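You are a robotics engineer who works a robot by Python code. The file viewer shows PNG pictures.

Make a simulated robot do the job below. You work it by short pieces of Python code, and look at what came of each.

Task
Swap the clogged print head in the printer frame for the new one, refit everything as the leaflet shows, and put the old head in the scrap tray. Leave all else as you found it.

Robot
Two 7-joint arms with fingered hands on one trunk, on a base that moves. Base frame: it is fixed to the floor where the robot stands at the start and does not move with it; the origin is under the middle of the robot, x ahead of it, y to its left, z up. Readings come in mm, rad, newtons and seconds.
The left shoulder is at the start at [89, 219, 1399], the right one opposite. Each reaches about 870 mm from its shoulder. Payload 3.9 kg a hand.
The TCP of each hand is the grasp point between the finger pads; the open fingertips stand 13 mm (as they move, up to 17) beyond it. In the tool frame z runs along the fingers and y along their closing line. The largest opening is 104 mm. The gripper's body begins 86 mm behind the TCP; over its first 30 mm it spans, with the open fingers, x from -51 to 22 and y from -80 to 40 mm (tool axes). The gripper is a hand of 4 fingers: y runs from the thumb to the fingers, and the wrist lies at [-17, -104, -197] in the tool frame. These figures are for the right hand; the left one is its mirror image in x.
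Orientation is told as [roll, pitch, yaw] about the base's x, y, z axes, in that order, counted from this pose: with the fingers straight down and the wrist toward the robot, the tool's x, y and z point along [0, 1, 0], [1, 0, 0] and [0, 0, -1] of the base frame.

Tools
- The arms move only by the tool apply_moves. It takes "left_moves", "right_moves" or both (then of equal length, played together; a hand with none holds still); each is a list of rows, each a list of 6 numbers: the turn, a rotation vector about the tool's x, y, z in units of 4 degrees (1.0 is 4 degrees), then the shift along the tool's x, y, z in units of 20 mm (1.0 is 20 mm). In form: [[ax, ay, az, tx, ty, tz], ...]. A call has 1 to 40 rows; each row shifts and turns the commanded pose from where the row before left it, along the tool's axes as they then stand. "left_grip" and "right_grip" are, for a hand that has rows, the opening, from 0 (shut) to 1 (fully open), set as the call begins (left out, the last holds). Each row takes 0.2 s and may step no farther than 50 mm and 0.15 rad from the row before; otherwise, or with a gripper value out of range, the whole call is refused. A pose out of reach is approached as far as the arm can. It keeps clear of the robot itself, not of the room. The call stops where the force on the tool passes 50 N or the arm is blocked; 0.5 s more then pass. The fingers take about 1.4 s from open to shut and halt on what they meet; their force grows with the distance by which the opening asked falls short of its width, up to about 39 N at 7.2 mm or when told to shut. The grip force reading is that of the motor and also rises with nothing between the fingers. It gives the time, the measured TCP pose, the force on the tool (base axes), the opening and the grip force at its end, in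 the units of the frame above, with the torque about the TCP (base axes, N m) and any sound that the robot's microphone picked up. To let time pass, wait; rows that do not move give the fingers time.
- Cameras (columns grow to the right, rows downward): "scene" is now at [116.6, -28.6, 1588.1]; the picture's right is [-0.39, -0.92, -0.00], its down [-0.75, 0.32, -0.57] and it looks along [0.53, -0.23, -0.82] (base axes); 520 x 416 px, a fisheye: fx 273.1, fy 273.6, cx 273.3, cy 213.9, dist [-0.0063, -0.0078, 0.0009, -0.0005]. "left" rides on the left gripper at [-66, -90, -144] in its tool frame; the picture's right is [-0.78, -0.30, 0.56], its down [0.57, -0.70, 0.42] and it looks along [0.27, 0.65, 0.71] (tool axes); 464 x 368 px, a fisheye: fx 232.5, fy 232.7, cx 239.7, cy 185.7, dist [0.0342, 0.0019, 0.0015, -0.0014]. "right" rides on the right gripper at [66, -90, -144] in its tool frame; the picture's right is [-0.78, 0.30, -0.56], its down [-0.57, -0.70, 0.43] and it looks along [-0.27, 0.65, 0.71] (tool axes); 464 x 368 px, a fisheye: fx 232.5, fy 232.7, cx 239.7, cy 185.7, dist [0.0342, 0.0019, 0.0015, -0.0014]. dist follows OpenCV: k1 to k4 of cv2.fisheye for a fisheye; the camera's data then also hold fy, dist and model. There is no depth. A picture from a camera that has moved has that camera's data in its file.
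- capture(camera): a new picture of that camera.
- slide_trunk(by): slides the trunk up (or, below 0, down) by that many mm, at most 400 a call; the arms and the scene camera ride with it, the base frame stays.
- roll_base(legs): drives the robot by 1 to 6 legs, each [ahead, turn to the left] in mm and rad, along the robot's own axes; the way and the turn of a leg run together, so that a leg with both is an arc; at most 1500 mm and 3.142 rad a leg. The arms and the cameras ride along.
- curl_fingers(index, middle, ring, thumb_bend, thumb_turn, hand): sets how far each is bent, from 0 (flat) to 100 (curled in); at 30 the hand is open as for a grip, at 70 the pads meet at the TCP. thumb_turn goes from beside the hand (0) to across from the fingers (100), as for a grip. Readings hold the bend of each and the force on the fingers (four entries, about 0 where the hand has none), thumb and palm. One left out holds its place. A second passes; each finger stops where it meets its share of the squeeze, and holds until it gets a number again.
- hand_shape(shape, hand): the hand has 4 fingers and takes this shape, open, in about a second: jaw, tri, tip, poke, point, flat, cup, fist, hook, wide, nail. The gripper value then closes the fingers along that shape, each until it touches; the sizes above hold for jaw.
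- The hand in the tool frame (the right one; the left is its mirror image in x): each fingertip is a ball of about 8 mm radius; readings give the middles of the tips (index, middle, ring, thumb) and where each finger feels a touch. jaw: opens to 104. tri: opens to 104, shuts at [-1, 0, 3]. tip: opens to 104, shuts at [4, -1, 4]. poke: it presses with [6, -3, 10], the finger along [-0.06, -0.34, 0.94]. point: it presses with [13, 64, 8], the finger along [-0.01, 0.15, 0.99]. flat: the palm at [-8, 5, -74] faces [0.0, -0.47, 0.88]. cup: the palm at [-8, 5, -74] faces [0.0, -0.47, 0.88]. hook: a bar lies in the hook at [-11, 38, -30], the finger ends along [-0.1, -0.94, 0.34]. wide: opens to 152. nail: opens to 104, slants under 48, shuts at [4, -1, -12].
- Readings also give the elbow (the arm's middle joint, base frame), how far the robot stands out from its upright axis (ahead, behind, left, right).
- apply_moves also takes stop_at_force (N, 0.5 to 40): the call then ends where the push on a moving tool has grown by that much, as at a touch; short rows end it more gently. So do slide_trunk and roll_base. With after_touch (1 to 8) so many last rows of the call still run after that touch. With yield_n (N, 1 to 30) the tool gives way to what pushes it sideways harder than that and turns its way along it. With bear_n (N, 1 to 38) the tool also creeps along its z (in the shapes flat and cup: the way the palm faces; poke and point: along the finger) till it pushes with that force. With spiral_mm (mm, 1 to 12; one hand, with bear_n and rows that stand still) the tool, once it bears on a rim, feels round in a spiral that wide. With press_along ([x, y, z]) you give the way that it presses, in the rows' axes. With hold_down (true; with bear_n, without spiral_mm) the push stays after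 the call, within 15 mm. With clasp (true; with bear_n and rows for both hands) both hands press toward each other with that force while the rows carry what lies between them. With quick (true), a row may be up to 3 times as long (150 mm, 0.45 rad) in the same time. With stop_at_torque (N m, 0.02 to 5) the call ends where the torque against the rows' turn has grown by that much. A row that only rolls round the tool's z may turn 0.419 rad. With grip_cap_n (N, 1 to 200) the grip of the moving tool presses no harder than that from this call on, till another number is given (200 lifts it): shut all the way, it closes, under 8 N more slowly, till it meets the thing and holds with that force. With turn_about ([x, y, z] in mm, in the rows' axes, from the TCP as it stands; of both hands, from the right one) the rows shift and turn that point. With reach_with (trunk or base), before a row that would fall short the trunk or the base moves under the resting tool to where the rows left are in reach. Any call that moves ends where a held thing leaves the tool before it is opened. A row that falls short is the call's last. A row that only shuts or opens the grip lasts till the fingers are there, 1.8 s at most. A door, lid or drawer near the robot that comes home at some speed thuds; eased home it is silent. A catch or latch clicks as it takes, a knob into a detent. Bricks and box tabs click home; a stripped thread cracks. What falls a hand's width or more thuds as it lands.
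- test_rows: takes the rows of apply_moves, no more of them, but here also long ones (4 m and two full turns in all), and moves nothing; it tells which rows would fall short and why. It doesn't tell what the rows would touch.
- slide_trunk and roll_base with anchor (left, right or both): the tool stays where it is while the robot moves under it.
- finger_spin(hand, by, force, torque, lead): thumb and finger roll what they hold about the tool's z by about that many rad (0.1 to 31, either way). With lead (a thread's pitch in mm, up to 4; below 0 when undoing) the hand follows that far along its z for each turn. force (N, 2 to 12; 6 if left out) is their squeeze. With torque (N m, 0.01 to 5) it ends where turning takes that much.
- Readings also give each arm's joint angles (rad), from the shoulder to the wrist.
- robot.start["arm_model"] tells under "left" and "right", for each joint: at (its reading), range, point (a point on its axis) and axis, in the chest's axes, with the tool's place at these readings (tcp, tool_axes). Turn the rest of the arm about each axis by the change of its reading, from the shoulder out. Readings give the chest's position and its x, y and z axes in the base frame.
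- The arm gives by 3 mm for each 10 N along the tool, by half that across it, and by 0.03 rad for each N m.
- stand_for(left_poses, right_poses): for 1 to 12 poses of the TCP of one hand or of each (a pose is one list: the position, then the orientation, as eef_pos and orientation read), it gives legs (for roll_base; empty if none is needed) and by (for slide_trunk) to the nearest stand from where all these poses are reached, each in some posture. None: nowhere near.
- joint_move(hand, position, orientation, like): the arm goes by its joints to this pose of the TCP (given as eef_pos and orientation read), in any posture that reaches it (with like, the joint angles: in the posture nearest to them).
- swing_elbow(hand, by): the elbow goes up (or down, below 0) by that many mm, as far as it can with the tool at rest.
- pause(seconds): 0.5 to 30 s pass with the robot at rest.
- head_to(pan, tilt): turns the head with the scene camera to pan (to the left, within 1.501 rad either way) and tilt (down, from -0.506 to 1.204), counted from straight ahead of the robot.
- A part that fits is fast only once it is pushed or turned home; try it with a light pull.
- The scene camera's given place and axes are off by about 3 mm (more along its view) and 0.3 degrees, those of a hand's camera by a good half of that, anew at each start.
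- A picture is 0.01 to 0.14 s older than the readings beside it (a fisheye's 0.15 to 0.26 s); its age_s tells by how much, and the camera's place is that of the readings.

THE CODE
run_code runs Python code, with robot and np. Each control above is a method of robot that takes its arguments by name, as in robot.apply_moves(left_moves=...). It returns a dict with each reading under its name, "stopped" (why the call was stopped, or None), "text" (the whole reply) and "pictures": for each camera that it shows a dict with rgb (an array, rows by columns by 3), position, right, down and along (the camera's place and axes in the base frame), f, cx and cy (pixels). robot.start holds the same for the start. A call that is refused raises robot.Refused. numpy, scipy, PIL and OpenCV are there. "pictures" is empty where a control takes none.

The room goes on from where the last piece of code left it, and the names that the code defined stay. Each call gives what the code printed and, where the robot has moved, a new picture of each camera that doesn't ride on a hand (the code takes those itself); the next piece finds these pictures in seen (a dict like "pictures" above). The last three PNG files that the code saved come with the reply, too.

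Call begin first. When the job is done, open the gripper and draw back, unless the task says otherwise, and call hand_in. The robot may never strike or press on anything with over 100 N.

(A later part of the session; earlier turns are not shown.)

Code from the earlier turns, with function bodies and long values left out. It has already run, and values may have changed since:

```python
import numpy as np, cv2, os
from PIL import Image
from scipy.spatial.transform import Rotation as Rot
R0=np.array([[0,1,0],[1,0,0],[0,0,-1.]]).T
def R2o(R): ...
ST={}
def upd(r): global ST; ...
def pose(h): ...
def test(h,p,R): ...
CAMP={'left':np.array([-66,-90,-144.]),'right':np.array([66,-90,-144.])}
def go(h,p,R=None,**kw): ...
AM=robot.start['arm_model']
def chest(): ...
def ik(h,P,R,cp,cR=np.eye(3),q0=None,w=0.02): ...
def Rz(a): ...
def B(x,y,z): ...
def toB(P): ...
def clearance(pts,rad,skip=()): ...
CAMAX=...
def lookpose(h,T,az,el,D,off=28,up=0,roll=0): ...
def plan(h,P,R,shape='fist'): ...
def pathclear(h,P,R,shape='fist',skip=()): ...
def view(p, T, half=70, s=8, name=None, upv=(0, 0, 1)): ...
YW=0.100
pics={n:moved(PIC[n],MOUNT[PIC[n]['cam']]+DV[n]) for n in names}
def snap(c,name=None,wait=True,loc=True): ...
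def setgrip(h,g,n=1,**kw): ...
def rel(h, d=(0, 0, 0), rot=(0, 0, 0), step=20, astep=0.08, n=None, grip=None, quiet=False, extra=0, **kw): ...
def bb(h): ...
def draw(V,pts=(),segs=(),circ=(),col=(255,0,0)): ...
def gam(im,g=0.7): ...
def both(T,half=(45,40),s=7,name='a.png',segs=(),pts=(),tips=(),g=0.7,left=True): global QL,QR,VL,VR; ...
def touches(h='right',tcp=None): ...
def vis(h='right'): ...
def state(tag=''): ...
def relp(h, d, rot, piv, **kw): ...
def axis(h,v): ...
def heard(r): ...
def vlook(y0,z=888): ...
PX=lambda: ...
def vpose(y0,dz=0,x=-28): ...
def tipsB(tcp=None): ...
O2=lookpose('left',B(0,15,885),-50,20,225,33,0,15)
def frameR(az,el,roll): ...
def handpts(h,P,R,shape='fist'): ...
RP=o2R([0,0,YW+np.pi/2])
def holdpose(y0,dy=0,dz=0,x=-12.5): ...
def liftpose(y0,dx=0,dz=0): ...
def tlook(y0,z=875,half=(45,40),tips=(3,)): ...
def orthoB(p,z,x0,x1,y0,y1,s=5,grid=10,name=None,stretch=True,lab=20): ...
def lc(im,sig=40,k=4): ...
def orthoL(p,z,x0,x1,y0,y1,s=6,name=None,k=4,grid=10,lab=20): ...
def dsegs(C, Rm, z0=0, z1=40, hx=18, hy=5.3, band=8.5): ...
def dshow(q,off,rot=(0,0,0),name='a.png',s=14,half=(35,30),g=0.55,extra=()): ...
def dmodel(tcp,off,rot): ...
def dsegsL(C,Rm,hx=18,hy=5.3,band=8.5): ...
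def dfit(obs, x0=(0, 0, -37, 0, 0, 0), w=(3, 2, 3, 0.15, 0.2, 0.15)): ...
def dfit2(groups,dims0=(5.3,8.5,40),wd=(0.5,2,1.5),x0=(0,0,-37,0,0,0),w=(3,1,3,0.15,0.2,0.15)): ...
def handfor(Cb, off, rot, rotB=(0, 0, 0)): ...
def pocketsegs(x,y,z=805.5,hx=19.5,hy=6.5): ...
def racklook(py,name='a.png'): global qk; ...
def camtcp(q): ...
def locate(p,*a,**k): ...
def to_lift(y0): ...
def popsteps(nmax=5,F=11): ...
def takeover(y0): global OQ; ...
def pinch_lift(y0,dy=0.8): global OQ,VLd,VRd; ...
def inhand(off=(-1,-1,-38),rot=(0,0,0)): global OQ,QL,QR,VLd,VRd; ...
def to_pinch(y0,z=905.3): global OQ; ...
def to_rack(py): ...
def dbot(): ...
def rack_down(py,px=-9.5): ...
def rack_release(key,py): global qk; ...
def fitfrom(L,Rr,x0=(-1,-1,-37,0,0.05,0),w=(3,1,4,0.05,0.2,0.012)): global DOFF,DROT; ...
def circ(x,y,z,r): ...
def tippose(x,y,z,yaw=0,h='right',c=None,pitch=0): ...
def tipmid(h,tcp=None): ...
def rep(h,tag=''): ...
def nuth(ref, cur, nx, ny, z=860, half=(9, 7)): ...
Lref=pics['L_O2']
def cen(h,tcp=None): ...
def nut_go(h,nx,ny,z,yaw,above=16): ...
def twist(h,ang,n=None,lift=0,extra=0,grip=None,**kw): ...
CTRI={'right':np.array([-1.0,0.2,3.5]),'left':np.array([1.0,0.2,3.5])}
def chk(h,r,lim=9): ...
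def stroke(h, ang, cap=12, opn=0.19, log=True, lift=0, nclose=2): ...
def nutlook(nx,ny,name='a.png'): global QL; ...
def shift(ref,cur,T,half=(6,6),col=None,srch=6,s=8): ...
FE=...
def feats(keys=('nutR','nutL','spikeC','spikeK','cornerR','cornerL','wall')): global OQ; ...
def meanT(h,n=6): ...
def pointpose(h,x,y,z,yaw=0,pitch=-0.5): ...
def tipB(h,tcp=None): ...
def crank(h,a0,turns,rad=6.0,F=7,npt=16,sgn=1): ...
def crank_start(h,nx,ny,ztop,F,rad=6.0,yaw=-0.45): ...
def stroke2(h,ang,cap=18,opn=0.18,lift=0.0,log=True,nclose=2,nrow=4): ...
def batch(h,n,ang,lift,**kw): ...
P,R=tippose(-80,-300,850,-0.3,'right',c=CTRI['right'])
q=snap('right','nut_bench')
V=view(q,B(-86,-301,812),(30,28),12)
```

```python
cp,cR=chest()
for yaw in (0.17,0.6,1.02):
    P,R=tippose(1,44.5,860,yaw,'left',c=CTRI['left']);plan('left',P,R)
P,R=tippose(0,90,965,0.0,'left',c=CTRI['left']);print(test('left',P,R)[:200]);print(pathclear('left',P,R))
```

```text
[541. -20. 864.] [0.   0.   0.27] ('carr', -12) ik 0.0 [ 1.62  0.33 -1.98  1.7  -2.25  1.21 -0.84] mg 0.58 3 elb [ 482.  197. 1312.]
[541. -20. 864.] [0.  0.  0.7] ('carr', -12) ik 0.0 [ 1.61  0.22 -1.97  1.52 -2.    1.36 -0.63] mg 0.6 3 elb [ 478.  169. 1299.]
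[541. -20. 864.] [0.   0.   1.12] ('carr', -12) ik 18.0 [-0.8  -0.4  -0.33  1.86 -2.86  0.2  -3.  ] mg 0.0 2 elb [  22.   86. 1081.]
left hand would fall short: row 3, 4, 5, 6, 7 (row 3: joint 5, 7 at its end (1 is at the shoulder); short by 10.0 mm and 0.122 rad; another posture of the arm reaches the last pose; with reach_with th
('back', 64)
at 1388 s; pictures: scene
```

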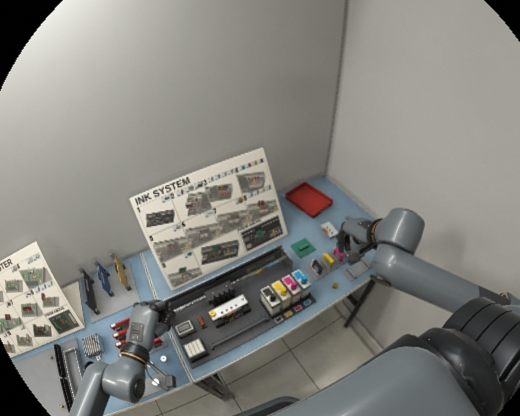

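```python
p0,R0_=pose('left')
print(test('left',p0+[-70,0,130],R0_)[:200])
```

```text
every row is in reach
left fingertips at the last pose, as now bent (base frame): [[457.0, 99.0, 1085.0], [464.0, 116.0, 1082.0], [469.0, 136.0, 1082.0], [485.0, 67.0, 1076.0]]
at 1388 s; pictures: scene
```

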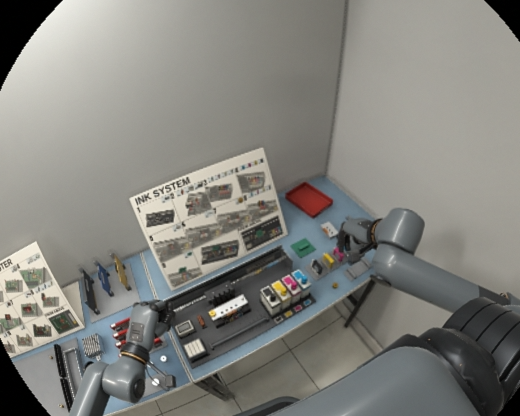

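```python
LQ=np.array([-0.1,0.33,-0.73,2.0,-0.37,-1.37,1.04])
print(np.array(AM['left']['range']).round(2).tolist())
for yaw in (0.17,0.6,1.02):
    P,R=tippose(1,44.5,860,yaw,'left',c=CTRI['left']);q,e,mg,pts=ik('left',P,R,cp,cR,q0=LQ);print(yaw,q.round(2),round(e,1),mg.min().round(2),mg.argmin()+1,pts[3].round())
Pm,Rm_=tippose(-60,130,1060,0.0,'left',c=CTRI['left'],pitch=-0.3);q,e,mg,pts=ik('left',Pm,Rm_,cp,cR,q0=LQ);print(q.round(2),round(e,1),mg.min().round(2),mg.argmin()+1,pts[3].round());LQm=q
```

```text
[[-1.15, 2.97], [-0.4, 2.57], [-2.57, 2.57], [0.03, 2.51], [-2.86, 2.86], [-2.01, 2.01], [-3.0, 3.0]]
0.17 [ 0.11  0.12 -1.    1.76 -0.47 -1.53  1.29] 0.0 0.48 6 [ 220.  232. 1007.]
0.6 [ 0.12 -0.07 -0.94  1.58 -0.6  -1.74  1.59] 0.0 0.27 6 [ 222.  178. 1011.]
1.02 [ 0.19 -0.21 -0.87  1.39 -0.59 -1.94  1.92] 0.0 0.07 6 [ 241.  138. 1024.]
[-0.39  0.04 -1.04  2.45 -0.98 -1.43  0.63] 0.0 0.06 4 [  73.  203. 1020.]
at 1388 s; pictures: none, as the robot has not moved
```

```python
r=go('left',p0+[-60,0,140],R0_,step=20)
Pm,Rm_=tippose(-25,140,1060,0.0,'left',c=CTRI['left'],pitch=-0.25);q,e,mg,pts=ik('left',Pm,Rm_,cp,cR,q0=LQ);print(q.round(2),round(e,1),mg.min().round(2),pts[3].round(),ST['left_joint angles'])
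r=upd(robot.joint_move(hand='left',position=[float(v) for v in Pm],orientation=[float(v) for v in R2o(Rm_)],like=[float(v) for v in q]))
rep('left');print(ST['left_joint angles'],ST['left_elbow'])
r=upd(robot.hand_shape(shape='tri',hand='left'));setgrip('left',0.22,n=1)
P,R=tippose(1,44.5,930,0.3,'left',c=CTRI['left']);print(test('left',P,R)[:300])
```

```text
left t 1390.4 pos [507.1, 80.8, 1058.9] ori [-0.131, -0.788, -0.425] F [0.5, 0.2, 0.1] T [-0.03, -0.02, 0.0] gap 0.0 gf 0.1 stopped None
[-0.25 -0.   -0.89  2.42 -0.8  -1.53  0.56] 0.0 0.09 [ 119.  197. 1009.] [-0.504, 0.789, -0.155, 2.463, -2.552, 0.25, -3.021]
 B [ -25.5  138.8 1064.7] yaw 0.0 F [-0.6 -0.5  0.1] Tz -0.01 gap 0.0 ff [0.0, 0.0, 0.0, 0.0, 0.1] [] 
[2.564, 0.461, -2.241, 2.409, -2.114, 1.0, -0.469] [355.7, 166.6, 1559.0]
every row is in reach
left fingertips at the last pose, as now bent (base frame): [[561.0, -21.0, 929.0], [553.0, -3.0, 929.0], [522.0, 4.0, 987.0], [522.0, -28.0, 931.0]]
at 1400 s; pictures: scene
```

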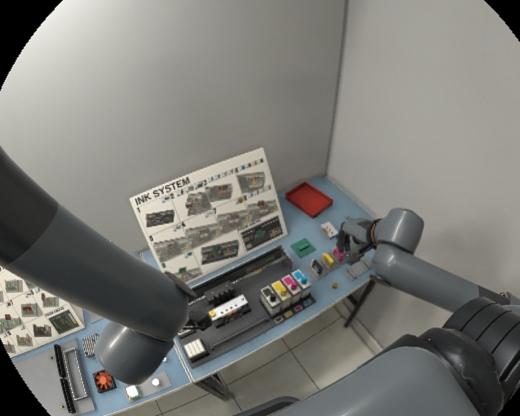

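```python
P,R=tippose(1,44.5,925,0.25,'left',c=CTRI['left']);r=go('left',P,R,step=18)
print(ST['left_joint angles'],ST['left_elbow'],ST["left joints allow a turn about the tool's z of"])
P,R=tippose(1,44.5,860,1.02,'left',c=CTRI['left']);print(test('left',P,R)[:300])
P,R=tippose(1,44.5,878,0.2,'left',c=CTRI['left']);r=go('left',P,R,step=8,stop_at_force=3)
q=snap('left','L_nutL0');print(cen('left',q['tcp']))
V=view(q,B(1,35,860),(50,40),9);V['im']=gam(V['im'],0.7);draw(V,segs=circ(1,44.5,862.3,8));Image.fromarray(V['im']).save('a.png')
```

```text
left t 1402.2 pos [541.1, -22.5, 927.7] ori [-0.004, -0.004, 0.352] F [-0.2, 0.7, 0.3] T [-0.01, 0.03, 0.0] gap 22.5 gf 0.0 stopped None
[2.026, 0.225, -2.15, 1.768, -1.878, 1.019, -0.709] [453.1, 137.8, 1416.8] [3.142, -6.283]
every row is in reach
left fingertips at the last pose, as now bent (base frame): [[556.0, -5.0, 859.0], [538.0, 4.0, 860.0], [510.0, -11.0, 918.0], [531.0, -36.0, 861.0]]
left t 1404.4 pos [538.7, -17.7, 880.8] ori [0.001, -0.002, 0.3] F [0.2, -0.1, 0.0] T [0.0, 0.01, 0.02] gap 22.5 gf 0.1 stopped None
locate left 27 near 0 med 0.05 dtcp [-1.1  1.1 -0.3] drot [ 0.0014 -0.0014 -0.0005]
[ -0.42123619  47.27110059 877.40062001]
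at 1405 s; pictures: scene, a.png
```

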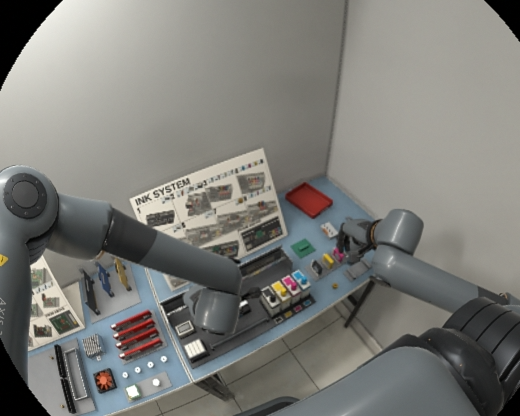

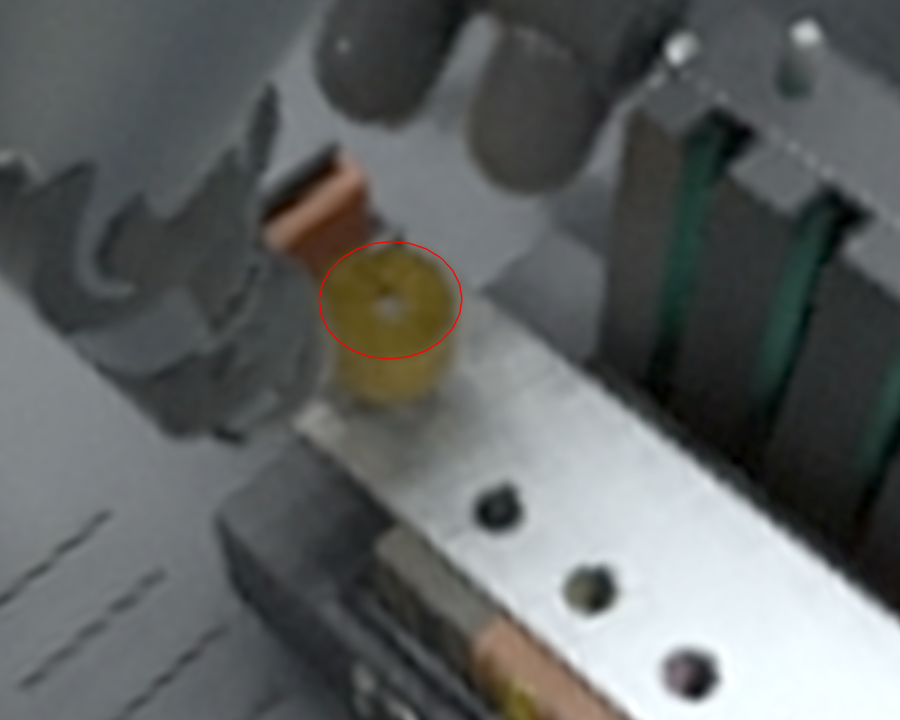

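```python
m=nut_go('left',1,44.6,859.7,0.2,above=12)
setgrip('left',0.0,n=3,grip_cap_n=12);rep('left','shut');print(touches('left'),ST['left_fingertips'])
setgrip('left',0.18,n=1)
batch('left',4,0.65,0.07,cap=26,nclose=3,nrow=5)
rep('left');print(touches('left'))
```

```text
centre [  1.7  44.2 860.5] None
shut B [  0.6  42.4 864.1] yaw 0.2 F [-0.4  2.6  0. ] Tz 0.1 gap 3.9 ff [9.9, 6.1, 0.0, 0.0, 11.3] [] 
[[7.1, 39.0, 860.5], [5.0, 50.4, 859.8], None, [-5.8, 41.1, 860.8]] [[-7.6, 9.6, 4.5], [11.2, 9.2, 4.1], [29.4, -7.1, -58.8], [-0.2, -12.8, 2.6]]
Tz [-0.03, 0.0, -0.02, 0.02] 
minf [12.0, 16.0, 11.0, 13.0] 
Flat [4.0, 3.0, 2.0, 2.0] 
Fz [10.0, 6.0, 0.0, 1.0] t 23
 B [  1.6  43.8 863.6] yaw 0.2 F [1.3 1.6 0.1] Tz 0.02 gap 18.5 ff [0.9, 0.1, 0.0, 0.0, 0.1] [] 
[[33.0, 31.0, 881.6], None, None, None]
at 1435 s; pictures: scene
```

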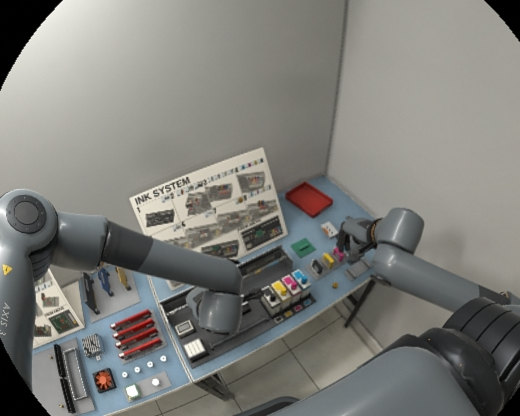

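```python
twist('left',0.08);r=rel('left',(0,0.5,0.3),n=1,quiet=True)
batch('left',16,0.76,0.085,cap=18,nclose=2,nrow=4)
r=rel('left',(0,0,14),n=3,quiet=True,grip=0.22)
q=snap('left');print(cen('left',q['tcp']),shift(pics['L_nutL0'],q,(1,44.6,858),(9,9),1))
V=view(q,B(1,35,860),(50,40),9);V['im']=gam(V['im'],0.7);draw(V,segs=circ(1,44.5,862.3,8));Image.fromarray(V['im']).save('a.png')
```

```text
Tz [0.0, -0.01, -0.08, -0.02, -0.04, -0.02, -0.02, -0.04, -0.05, -0.01, -0.03, -0.04, 0.04, -0.04, 0.0, -0.01] 
minf [6.0, 8.0, 2.0, 5.0, 5.0, 5.0, 8.0, 7.0, 5.0, 9.0, 6.0, 5.0, 4.0, 4.0, 6.0, 6.0] 
Flat [4.0, 4.0, 3.0, 4.0, 3.0, 3.0, 2.0, 3.0, 0.0, 0.0, 1.0, 4.0, 1.0, 3.0, 4.0, 3.0] 
Fz [-0.0, 0.0, 3.0, 0.0, -0.0, 0.0, 0.0, 0.0, 0.0, 0.0, 0.0, -1.0, -0.0, -1.0, -0.0, 0.0] t 89
locate left 23 near 0 med 0.07 dtcp [-0.5  0.2 -1. ] drot [ 0.0004  0.0005 -0.0016]
[  0.82375627  44.0013394  874.68880059] [0.88 2.45 0.93]
at 1526 s; pictures: scene, a.png
```

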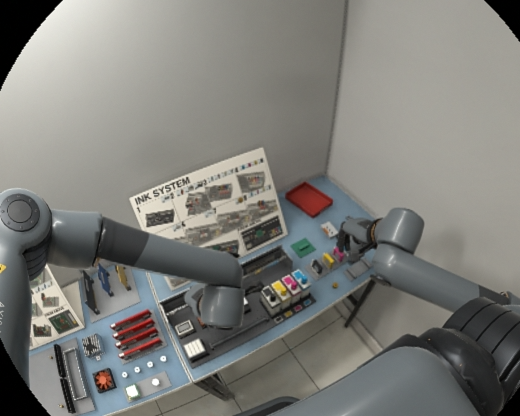

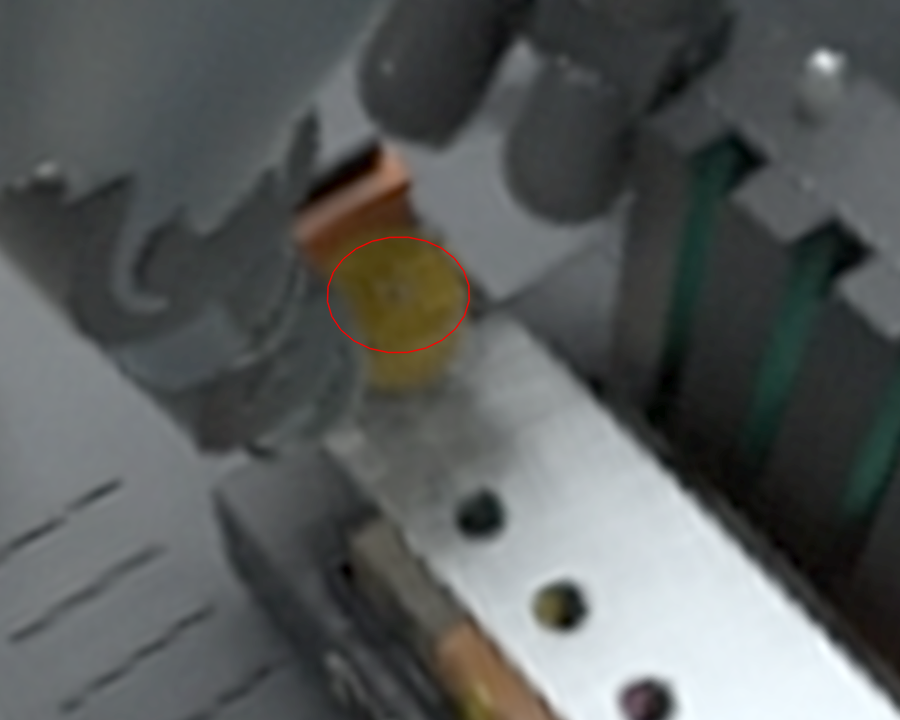

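```python
m=nut_go('left',1,44.8,861,0.28,above=12)
batch('left',16,0.76,0.04,cap=16,nclose=2,nrow=4)
twist('left',0.2)
m=cen('left');print(m.round(1))
r=rel('left',(0.7*(1-m[0]),0.7*(44.7-m[1]),0.7*(860.8-m[2])),n=1,extra=1,quiet=True)
setgrip('left',0.0,n=4,grip_cap_n=12);rep('left');print(touches('left'))
qNL=snap('left','L_nut_onstud');NUTL=qNL['tcp'];print(cen('left',NUTL))
r=rel('left',(0,0,5),n=5,stop_at_force=4)
```

```text
centre [ -0.6  45.3 860.6] None
Tz [-0.03, -0.03, -0.02, -0.03, -0.04, 0.0, -0.03, -0.02, -0.04, 0.0, -0.03, 0.04, -0.01, 0.03, 0.0, -0.02] 
minf [5.0, 4.0, 5.0, 5.0, 4.0, 4.0, 4.0, 9.0, 7.0, 5.0, 5.0, 6.0, 6.0, 4.0, 4.0, 5.0] 
Flat [4.0, 3.0, 2.0, 3.0, 3.0, 4.0, 3.0, 2.0, 3.0, 1.0, 3.0, 2.0, 4.0, 2.0, 3.0, 3.0] 
Fz [-0.0, -0.0, 1.0, 0.0, 0.0, 1.0, -0.0, 3.0, -1.0, 1.0, 1.0, -0.0, -0.0, -0.0, -0.0, 0.0] t 80
[ -1.   45.6 860.9]
 B [  2.2  43.1 863.3] yaw 0.48 F [-0.8 -1.1 -0.4] Tz 0.03 gap 5.9 ff [4.5, 4.5, 0.1, 0.0, 8.8] [] 
[[8.9, 42.6, 859.0], [4.2, 52.4, 859.0], None, [-3.1, 40.5, 859.3]]
locate left 18 near 0 med 0.06 dtcp [-1.5  0.7  0.9] drot [ 0.001  -0.0008 -0.0009]
[  1.10034072  45.0140971  860.49746103]
left B [  1.8  43.4 869.3] ori [ 0.003 -0.001  0.477] F [-0.8 -0.4  0.1] T [0.   0.01 0.  ] gap 5.9 gf 8.3 ff [4.5, 4.7, 0.0, 0.0, 8.5, 0.0] stop: None
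   >> left joints allow a turn about the tool's z of: [3.316, -4.538]
at 1621 s; pictures: scene
```

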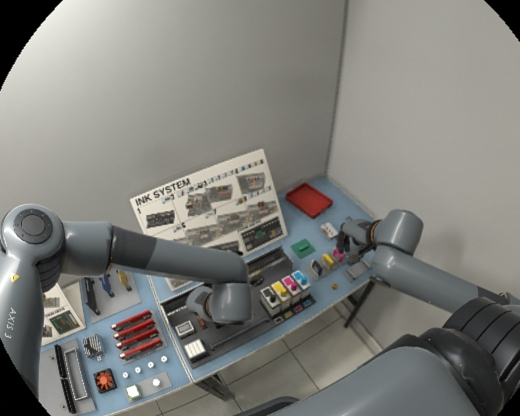

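```python
r=rel('left',(0,0,14),n=5,stop_at_force=4)
q=snap('left','L_nut_held');V=view(q,B(1,35,865),(50,40),9);V['im']=gam(V['im'],0.7);Image.fromarray(V['im']).save('a.png')
r=rel('left',(0,10,70),step=15,quiet=True)
print(test('left',O2[0]+[0,10,10],O2[1])[:300])
```

```text
left B [  1.8  43.9 883.3] ori [ 0.003 -0.001  0.477] F [-0.3 -1.2  0. ] T [ 0.04 -0.    0.  ] gap 5.9 gf 8.5 ff [4.5, 4.7, 0.0, 0.1, 8.4, 0.1] stop: None
   >> left joints allow a turn about the tool's z of: [3.491, -4.538]
locate left 22 near 0 med 0.05 dtcp [-0.3 -0.8 -0.4] drot [-0.0007  0.0004  0.0002]
left hand would fall short: row 8, 9, 10 (row 8: joint 5 at its end (1 is at the shoulder); short by 8.0 mm and 0.122 rad; another posture of the arm reaches the last pose; with reach_with the robot looks for a place from which the rows are in reach)
left fingertips at the last pose, as now bent (ba
at 1624 s; pictures: scene, a.png
```

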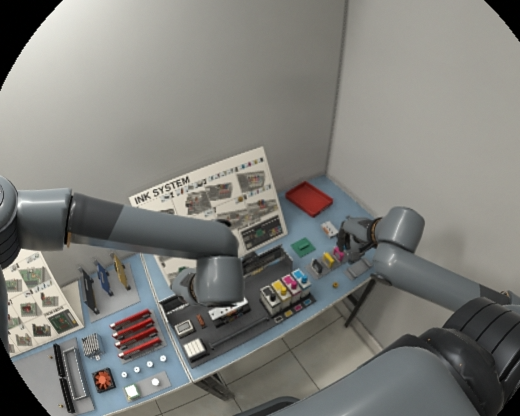

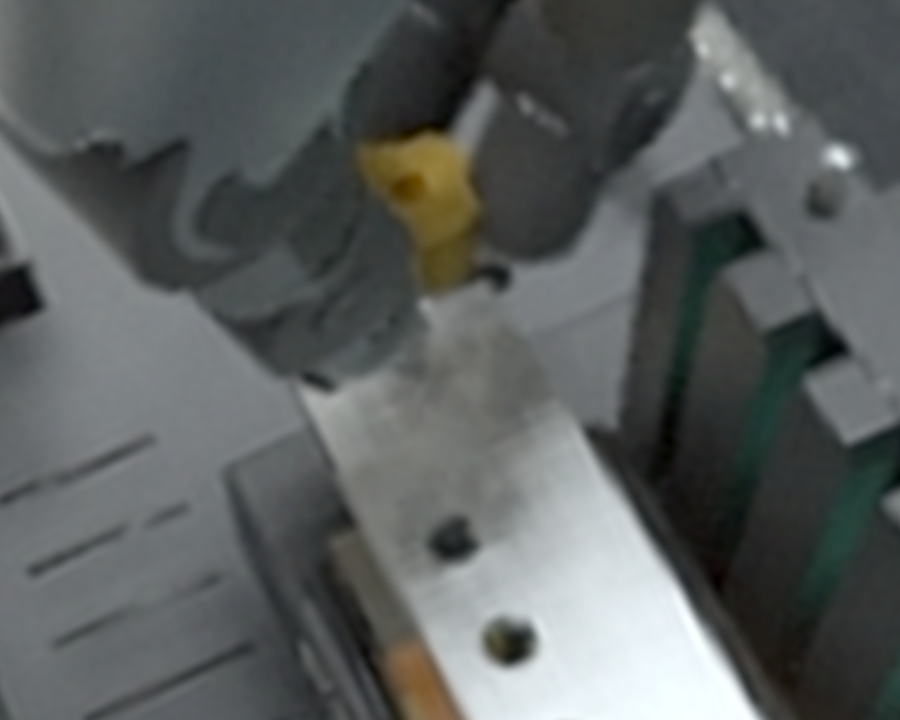

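```python
for az,el,D,off,roll in ((-50,25,240,28,0),(-50,32,240,28,0),(-50,38,240,28,0),(-40,30,230,30,0),(-60,35,240,30,0),(-40,25,240,32,0),(-30,25,230,35,0)):
    P,R=lookpose('left',B(0,10,850),az,el,D,off=off,roll=roll)
    print(az,el,'tcp',toB(P).round(),'cam',toB(P+R@CAMP['left']).round(),R2o(R).round(2),clearance(*handpts('left',P,R,'tri')),test('left',P,R)[:70].replace('\n',' '))
```

```text
Traceback (most recent call last):
  File "code197", line 3, in <module>
    print(az,el,'tcp',toB(P).round(),'cam',toB(P+R@CAMP['left']).round(),R2o(R).round(2),clearance(*handpts('left',P,R,'tri')),test('left',P,R)[:70].replace('\n',' '))
                                                                                                    ~~~~~~~^^^^^^^^^^^^^^^^^^
  File "code92", line 5, in handpts
    if shape not in('fist','point'): return _old(h,P,R,shape)
                                            ~~~~^^^^^^^^^^^^^
  File "code13", line 24, in handpts
    ext={'fist':(-51,29,-52,42,-10),'jaw':(-51,25,-69,75,12)}[shape]
        ~~~~~~~~~~~~~~~~~~~~~~~~~~~~~~~~~~~~~~~~~~~~~~~~~~~~~^^^^^^^
KeyError: 'tri'
at 1624 s; pictures: none, as the robot has not moved
```

```python
for az,el,D,off,roll in ((-50,25,240,28,0),(-50,32,240,28,0),(-50,38,240,28,0),(-40,30,230,30,0),(-60,35,240,30,0),(-40,25,240,32,0),(-30,25,230,35,0)):
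    P,R=lookpose('left',B(0,10,850),az,el,D,off=off,roll=roll)
    print(az,el,'tcp',toB(P).round(),'cam',toB(P+R@CAMP['left']).round(),R2o(R).round(2),clearance(*handpts('left',P,R,'jaw')),test('left',P,R)[:70].replace('\n',' '))
```

```text
-50 25 tcp [ 20. 125. 879.] cam [-140.  177.  951.] [-0.22 -0.63 -0.41] ('left', 0) left hand would fall short: row 7, 8, 9 (row 7: the arm would meet the
-50 32 tcp [ 22. 122. 888.] cam [-131.  166.  977.] [-0.17 -0.52 -0.43] ('other', 0) left hand would fall short: row 7, 8, 9 (row 7: the arm would meet the
-50 38 tcp [ 25. 119. 896.] cam [-122.  155.  998.] [-0.13 -0.42 -0.45] ('other', 6) left hand would fall short: row 7, 8, 9 (row 7: the arm would meet the
-40 30 tcp [  7. 126. 879.] cam [-153.  138.  965.] [-0.23 -0.54 -0.17] ('left', 0) left hand would fall short: row 8 (row 8: joint 3, 5 at its end (1 is 
-60 35 tcp [ 44. 121. 890.] cam [-98. 180. 988.] [-0.19 -0.46 -0.54] ('back', 0) left hand would fall short: row 6, 7, 8, 9 (row 6: the arm would meet 
-40 25 tcp [ -2. 140. 873.] cam [-167.  150.  951.] [-0.34 -0.61 -0.05] ('left', 0) left hand would fall short: row 8 (row 8: joint 3, 5 at its end (1 is 
-30 25 tcp [-22. 142. 862.] cam [-181.  114.  947.] [-0.42 -0.57  0.26] ('table', 0) every row is in reach left fingertips at the last pose, as now bent (b
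at 1624 s; pictures: scene
```

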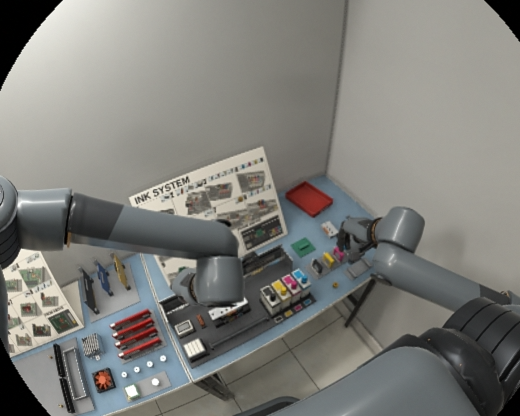

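```python
res=[]
for yaw in (-0.7,-0.4,-0.1):
  for pitch in (-0.3,-0.45,-0.6):
    for roll in (0,-0.25):
        R=Rz(YW+yaw)@Rot.from_rotvec([0,pitch,0]).as_matrix()@Rot.from_rotvec([roll,0,0]).as_matrix()@R0
        P=B(15,150,915);C=P+R@CAMP['left'];d=B(0,0,850)-C;D=np.linalg.norm(d)
        off=np.degrees(np.arccos(d@(R@CAMAX['left'][2])/D));el=np.degrees(np.arcsin(-d[2]/D))
        t=test('left',P,R)
        print(yaw,pitch,roll,'cam',toB(C).round(),'D',round(D),'el',round(el),'off',round(off),t[:12], t[t.find('(row'):][:50] if 'short' in t else '')
```

```text
-0.7 -0.3 0 cam [-126.  182. 1026.] D 283 el 38 off 29 left hand wo (row 7: joint 5 at its end (1 is at the shoulder);
-0.7 -0.3 -0.25 cam [-104.  213. 1037.] D 302 el 38 off 25 every row is 
-0.7 -0.45 0 cam [-137.  192. 1006.] D 283 el 33 off 30 left hand wo (row 7: the arm would meet the robot's body; short
-0.7 -0.45 -0.25 cam [-117.  224. 1016.] D 303 el 33 off 26 left hand wo (row 6: joint 5 at its end (1 is at the shoulder);
-0.7 -0.6 0 cam [-147.  200.  983.] D 281 el 28 off 31 left hand wo (row 8: the arm would meet the robot's body; short
-0.7 -0.6 -0.25 cam [-127.  233.  993.] D 301 el 28 off 27 left hand wo (row 6: the arm would meet the robot's body; short
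-0.4 -0.3 0 cam [-129.  139. 1026.] D 259 el 43 off 36 left hand wo (row 7: joint 3, 5 at its end (1 is at the shoulde
-0.4 -0.3 -0.25 cam [-118.  175. 1037.] D 282 el 42 off 32 left hand wo (row 6: joint 5 at its end (1 is at the shoulder);
-0.4 -0.45 0 cam [-143.  145. 1006.] D 256 el 37 off 37 left hand wo (row 7: the arm would meet the robot's body; short
-0.4 -0.45 -0.25 cam [-133.  182. 1016.] D 280 el 36 off 33 left hand wo (row 6: the arm would meet the robot's body; short
-0.4 -0.6 0 cam [-154.  150.  983.] D 253 el 32 off 39 left hand wo (row 8: joint 3, 5 at its end (1 is at the shoulde
-0.4 -0.6 -0.25 cam [-145.  187.  993.] D 277 el 31 off 35 left hand wo (row 7: the arm would meet the robot's body; short
-0.1 -0.3 0 cam [-119.   97. 1026.] D 234 el 49 off 43 every row is 
-0.1 -0.3 -0.25 cam [-119.  135. 1037.] D 260 el 46 off 39 left hand wo (row 6: joint 3, 5 at its end (1 is at the shoulde
-0.1 -0.45 0 cam [-135.   99. 1006.] D 228 el 43 off 45 every row is 
-0.1 -0.45 -0.25 cam [-136.  137. 1016.] D 255 el 41 off 41 every row is 
-0.1 -0.6 0 cam [-146.  100.  983.] D 222 el 37 off 46 every row is 
-0.1 -0.6 -0.25 cam [-149.  138.  993.] D 248 el 35 off 42 left hand wo (row 7: joint 3, 5 at its end (1 is at the shoulde
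at 1624 s; pictures: scene
```

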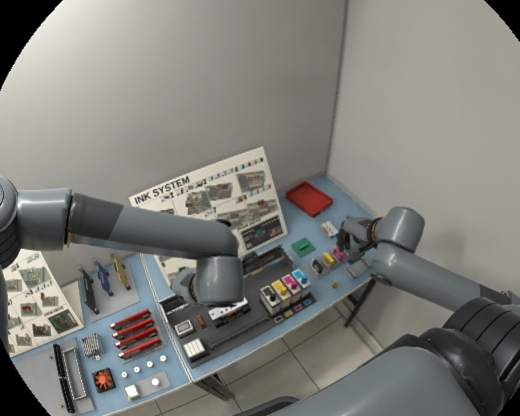

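```python
R=Rz(YW-0.3)@R0
r=go('left',B(5,160,950),R,step=15)
print(ST['left_joint angles'],ST['left_elbow'])
cp,cR=chest()
# which way would a lower elbow go?
for q0 in ([1.2,0.8,-1.6,2.0,-2.3,1.0,-1.3],[0.8,1.0,-1.2,2.0,-2.5,0.9,-1.8],[0.4,1.0,-1.0,2.0,-2.7,0.9,-2.2]):
    q,e,mg,pts=ik('left',*pose('left'),cp,cR,q0=np.array(q0),w=0.002);print(q.round(2),round(e,1),mg.min().round(2),mg.argmin()+1,pts[3].round())
```

```text
left t 1626.3 pos [533.2, 93.2, 951.6] ori [-0.003, 0.004, -0.197] F [0.1, 0.3, 0.7] T [0.01, 0.0, 0.04] gap 6.5 gf 12.5 stopped None
[1.941, 0.892, -2.215, 2.225, -2.487, 0.812, -1.131] [431.9, 327.4, 1429.8]
[ 1.25  1.19 -1.54  2.25 -2.48  1.05 -1.7 ] 0.0 0.27 4 [ 385.  434. 1304.]
[ 1.25  1.19 -1.54  2.25 -2.48  1.05 -1.7 ] 0.0 0.27 4 [ 385.  434. 1304.]
[ 1.25  1.19 -1.54  2.25 -2.48  1.05 -1.7 ] 0.0 0.27 4 [ 385.  434. 1304.]
at 1626 s; pictures: scene
```

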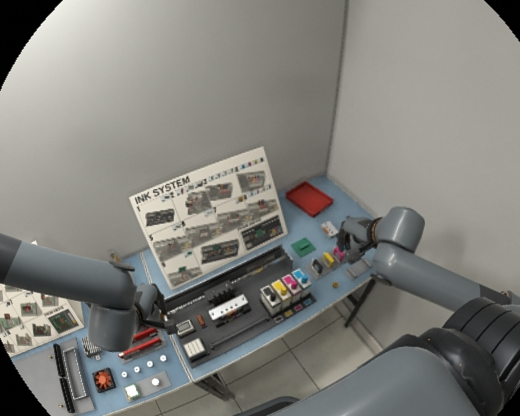

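```python
r=upd(robot.swing_elbow(hand='left',by=-200));print(ST['left_joint angles'],ST['left_elbow'],ST['left_finger forces'])
for yaw in (-0.9,-0.6):
  for pitch in (-0.45,-0.6,-0.75):
    for roll in (0,-0.15):
        R=Rz(YW+yaw)@Rot.from_rotvec([0,pitch,0]).as_matrix()@Rot.from_rotvec([roll,0,0]).as_matrix()@R0
        P=B(25,140,918);C=P+R@CAMP['left'];d=B(0,0,850)-C;D=np.linalg.norm(d)
        off=np.degrees(np.arccos(d@(R@CAMAX['left'][2])/D));el=np.degrees(np.arcsin(-d[2]/D))
        t=test('left',P,R)
        print(yaw,pitch,roll,'cam',toB(C).round(),'D',round(D),'el',round(el),'off',round(off),t[:12], t[t.find('(row'):][:50] if 'short' in t else '')
```

```text
[0.817, 1.164, -1.108, 2.248, -2.524, 1.164, -1.943] [345.5, 452.9, 1228.7] [6.1, 6.3, 0.0, 0.0, 10.5, 0.0]
-0.9 -0.45 0 cam [-116.  212. 1009.] D 289 el 33 off 26 every row is 
-0.9 -0.45 -0.15 cam [-101.  228. 1016.] D 300 el 34 off 24 every row is 
-0.9 -0.6 0 cam [-123.  221.  986.] D 287 el 28 off 28 every row is 
-0.9 -0.6 -0.15 cam [-109.  238.  993.] D 298 el 29 off 26 every row is 
-0.9 -0.75 0 cam [-129.  227.  962.] D 284 el 23 off 30 every row is 
-0.9 -0.75 -0.15 cam [-115.  246.  968.] D 296 el 24 off 28 every row is 
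-0.6 -0.45 0 cam [-131.  167. 1009.] D 265 el 37 off 33 every row is 
-0.6 -0.45 -0.15 cam [-121.  187. 1016.] D 278 el 37 off 31 every row is 
-0.6 -0.6 0 cam [-141.  173.  986.] D 261 el 31 off 35 every row is 
-0.6 -0.6 -0.15 cam [-132.  194.  993.] D 275 el 31 off 33 every row is 
-0.6 -0.75 0 cam [-148.  178.  962.] D 257 el 26 off 37 every row is 
-0.6 -0.75 -0.15 cam [-140.  200.  968.] D 271 el 26 off 35 every row is
at 1628 s; pictures: scene
```

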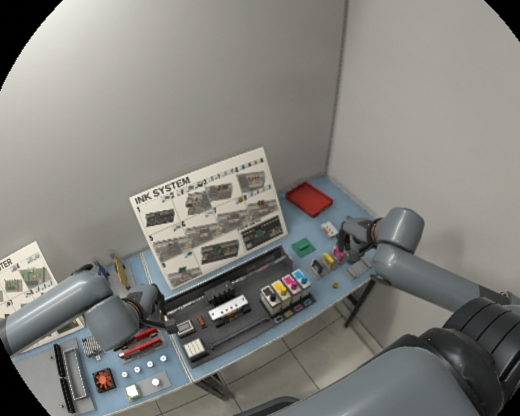

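```python
O3=(O2[0]+[0,10,0],O2[1])
r=go('left',O3[0],O3[1],step=12,astep=0.08);rep('left')
OQ=snap('left','L_bare')
print({k:shift(Lref,OQ,*FE[k])[1:].tolist() for k in ('spikeC','spikeK','cornerR','cornerL','wall')})
V=view(OQ,B(-5,0,845),(65,42),10);Image.fromarray(gam(V['im'],0.7)).save('a.png')
ims=[orthoB(pics['rack_full'],806,-110,-35,-480,-360,s=6,stretch=False),orthoB(pics['rack2'],806,-110,-35,-480,-360,s=6,stretch=False)]
Image.fromarray(np.vstack(ims)).save('b.png')
```

```text
left t 1631.3 pos [564.3, 82.7, 916.4] ori [-0.131, -0.788, -0.427] F [0.1, 0.6, -0.1] T [0.01, -0.02, 0.03] gap 6.4 gf 8.7 stopped None
 B [ 34.9 143.7 916.4] yaw -0.53 F [ 0.2  0.6 -0.1] Tz 0.03 gap 6.4 ff [4.8, 4.5, 0.0, 0.1, 7.4] [] 
locate left 59 near 1 med 0.1 dtcp [-0.8 -1.   0.5] drot [0.0015 0.0006 0.0001]
{'spikeC': [-0.14, 0.95], 'spikeK': [0.0, 0.97], 'cornerR': [-0.14, 0.97], 'cornerL': [0.3, 0.98], 'wall': [0.0, 0.99]}
at 1632 s; pictures: scene, a.png, b.png
```

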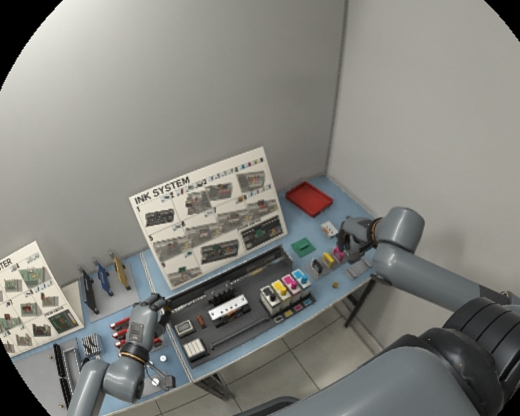

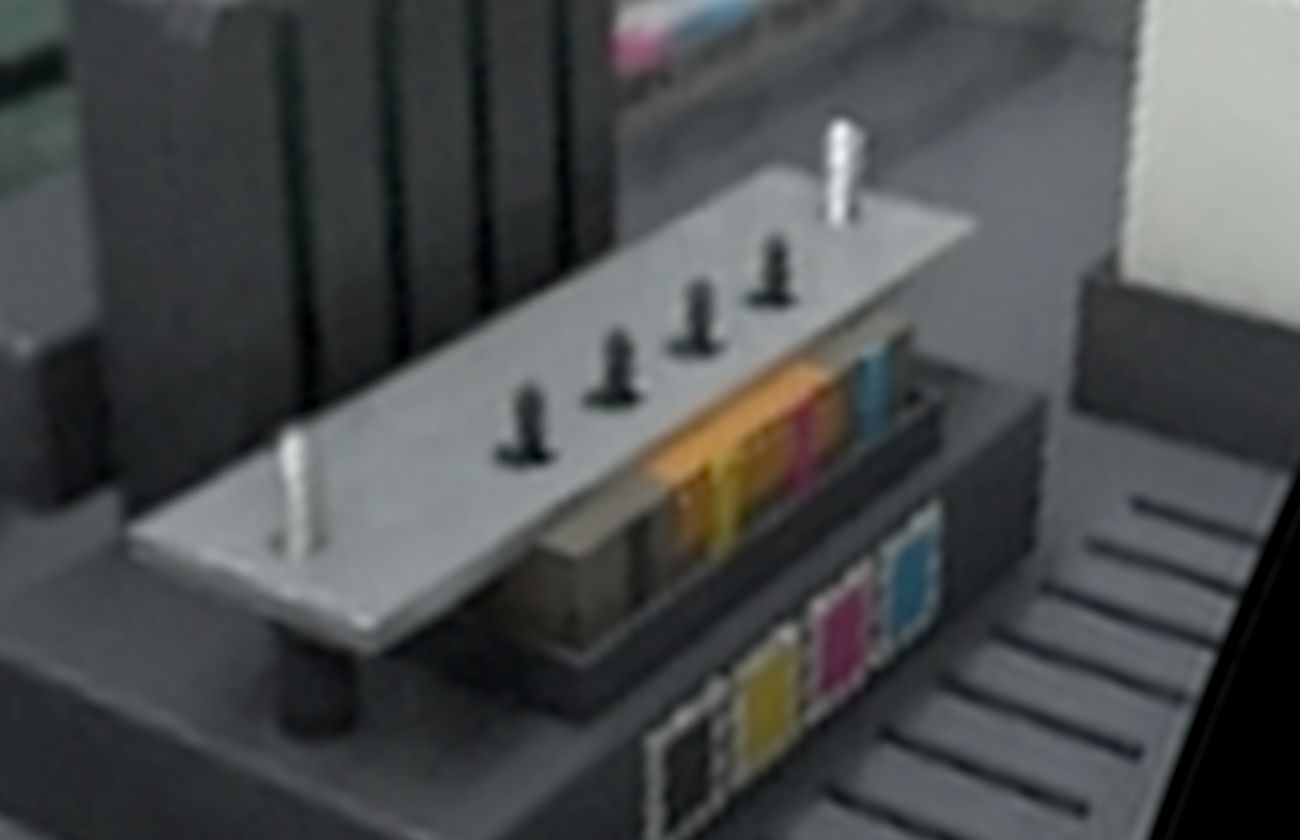

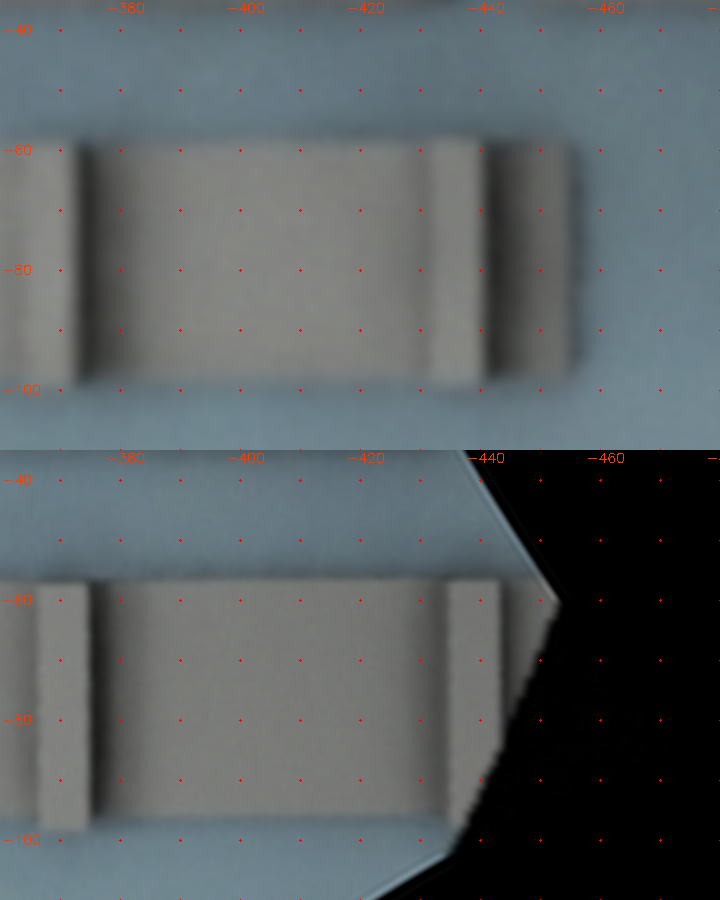

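```python
r=go('right',B(-20,-200,1000),Rz(YW+0.6)@R0,step=25,astep=0.12,quiet=True)
r=go('right',B(0,-10,985),RP,step=25,astep=0.12,quiet=True)
r=upd(robot.hand_shape(shape='wide',hand='right'))
print(ST['right_fingertips'],ST['right_finger_gap'],ST['right_bend'])
for g in (0.8,0.74,0.68):
    setgrip('right',g,n=2);print(g,ST['right_fingertips'],ST['right_finger_gap'],ST['right_bend'])
setgrip('right',0.8,n=2)
r=go('right',B(0,0,920),RP,step=12,stop_at_force=3)
OQ=snap('left')
P,R=both(B(0,0,890),half=(95,75),s=3.7,tips=(0,1,2,3))
```

```text
[[14.9, 82.3, -13.6], [-11.2, 79.2, -8.4], [-36.9, 77.8, -13.3], [2.1, -68.4, -4.5]] 133.9 [15.0, 19.0, 17.0, 0.0, 96.0]
0.8 [[12.9, 66.8, -2.0], [-10.8, 68.1, -0.3], [-35.9, 68.7, -4.9], [0.0, -66.3, -2.9]] 120.2 [26.0, 25.0, 24.0, 4.0, 97.0]
0.74 [[13.2, 63.4, 0.5], [-10.6, 63.3, 0.5], [-35.2, 64.2, -1.1], [-0.3, -64.2, -1.1]] 114.8 [29.0, 28.0, 27.0, 18.0, 97.0]
0.68 [[12.6, 56.0, 4.1], [-10.6, 59.9, 4.2], [-35.6, 58.7, 0.5], [0.6, -59.4, 2.1]] 101.7 [32.0, 30.0, 30.0, 31.0, 98.0]
right t 1646.4 pos [546.1, -63.5, 922.4] ori [-0.005, 0.001, 1.674] F [-0.1, -0.8, -0.3] T [0.03, 0.0, -0.02] gap 117.1 gf 0.0 stopped None
locate left 24 near 1 med 0.09 dtcp [-0.6 -0.8  0.3] drot [ 0.0008  0.001  -0.0005]
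locate right 6 near 0 med 0.21 dtcp [-0.3 -0.3 -0.3] drot [ 0.0016  0.0001 -0.0027]
vis tcp B [  1.99   0.98 921.72] ori [-0.0028 -0.0021  1.5727]
tips B [[-10.3, 65.7, 921.1], [13.7, 69.3, 923.3], [38.0, 68.9, 925.5], [1.5, -67.9, 924.8]]
at 1647 s; pictures: scene, a.png
```

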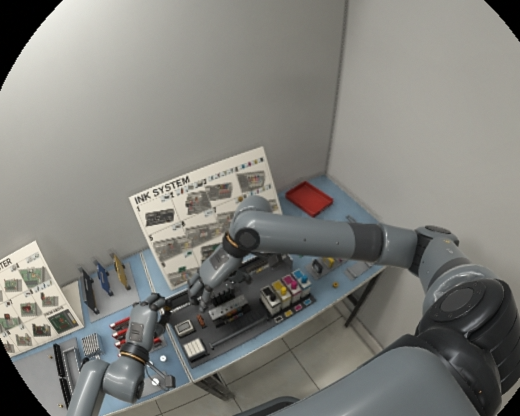

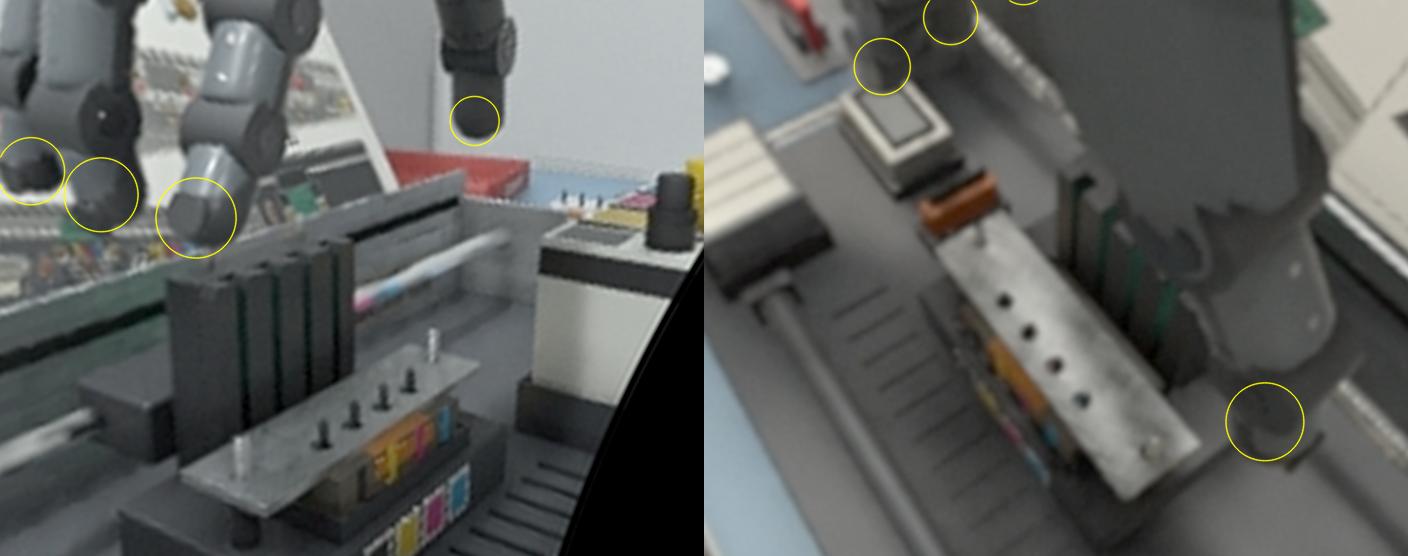

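```python
setgrip('right',0.75,n=2)
r=go('right',B(2,-0.3,868),RP,step=8,stop_at_force=3)
P,R=vis();m=toB(P);print(m.round(1))
r=rel('right',(0.7*(2.1-m[0]),0.7*(-0.3-m[1]),850.5-m[2]),n=6,stop_at_force=3)
OQ=snap('left')
P,R=both(B(0,0,852),half=(85,55),s=4.1,tips=(0,1,2,3));print(ST['right_fingertips'])
```

```text
right t 1651.0 pos [544.8, -63.6, 866.4] ori [0.003, -0.002, 1.668] F [0.1, 0.6, 1.0] T [0.0, -0.02, 0.04] gap 111.9 gf 0.0 stopped None
[  1.7   0.9 866.9]
right B [  1.9  -1.3 850.8] ori [ 0.005 -0.002  1.568] F [-1.2  0.5 -0.6] T [-0.05  0.02  0.03] gap 111.9 gf 0.1 ff [0.0, 0.0, 0.0, 0.0, 0.0, 0.0] stop: None
   >> right joints allow a turn about the tool's z of: [2.618, -2.967]
locate left 38 near 1 med 0.07 dtcp [-0.7 -0.8  0.4] drot [0.0021 0.0005 0.0006]
locate: too few 1
vis tcp B [  1.51   0.05 850.  ] ori [ 0.0034 -0.0014  1.5686]
tips B [[-11.8, 62.4, 848.9], [11.9, 65.5, 848.8], [36.7, 66.0, 851.4], [1.5, -64.6, 851.8]]
[[13.4, 62.3, 1.2], [-10.3, 65.5, 1.3], [-35.0, 66.0, -1.4], [-0.1, -64.6, -1.9]]
at 1654 s; pictures: scene, a.png
```

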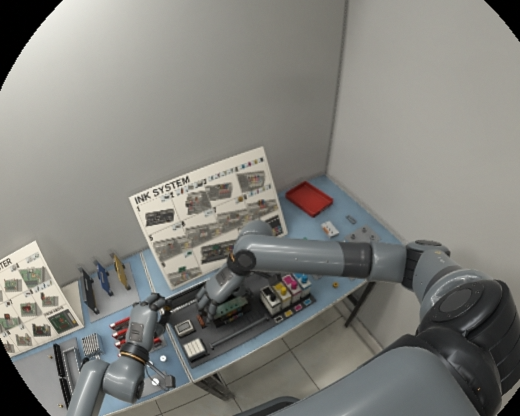

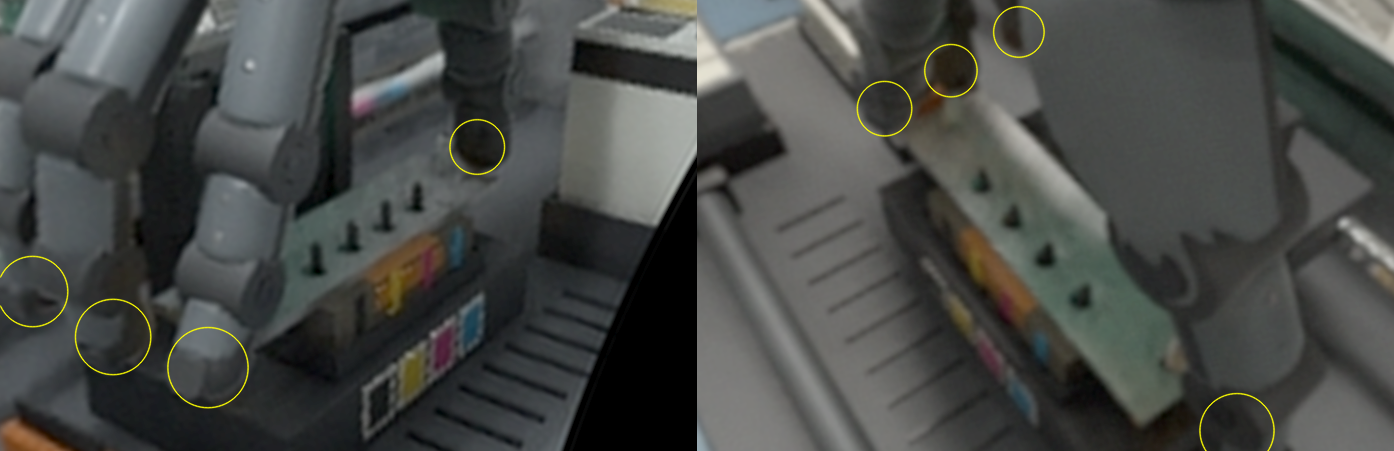

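```python
r=rel('right',(0.7,0,0),n=1,quiet=True)
setgrip('right',0.655,n=4,grip_cap_n=12);rep('right');print(touches(),ST['right_fingertips'])
OQ=snap('left')
P,R=both(B(0,0,852),half=(85,55),s=4.1,tips=(0,1,2,3))
```

```text
B [  2.9  -0.1 852.6] yaw 1.57 F [-0.6  1.1  3.4] Tz -0.02 gap 116.1 ff [8.7, 4.2, 0.1, 0.0, 11.8] [] 
[[-8.9, 50.9, 850.9], [13.8, 50.5, 848.4], None, [3.2, -52.4, 851.4]] [[11.9, 55.5, 3.9], [-11.2, 56.9, 4.6], [-34.3, 48.7, 0.8], [0.4, -58.3, 0.6]]
locate left 38 near 1 med 0.09 dtcp [-0.8 -0.9  0.5] drot [0.0021 0.0012 0.0004]
locate: too few 1
vis tcp B [  2.86  -0.07 852.49] ori [-0.0003  0.0025  1.5709]
tips B [[-9.0, 55.4, 848.4], [14.1, 56.8, 847.7], [37.2, 48.6, 851.6], [2.5, -58.4, 852.0]]
at 1657 s; pictures: scene, a.png
```

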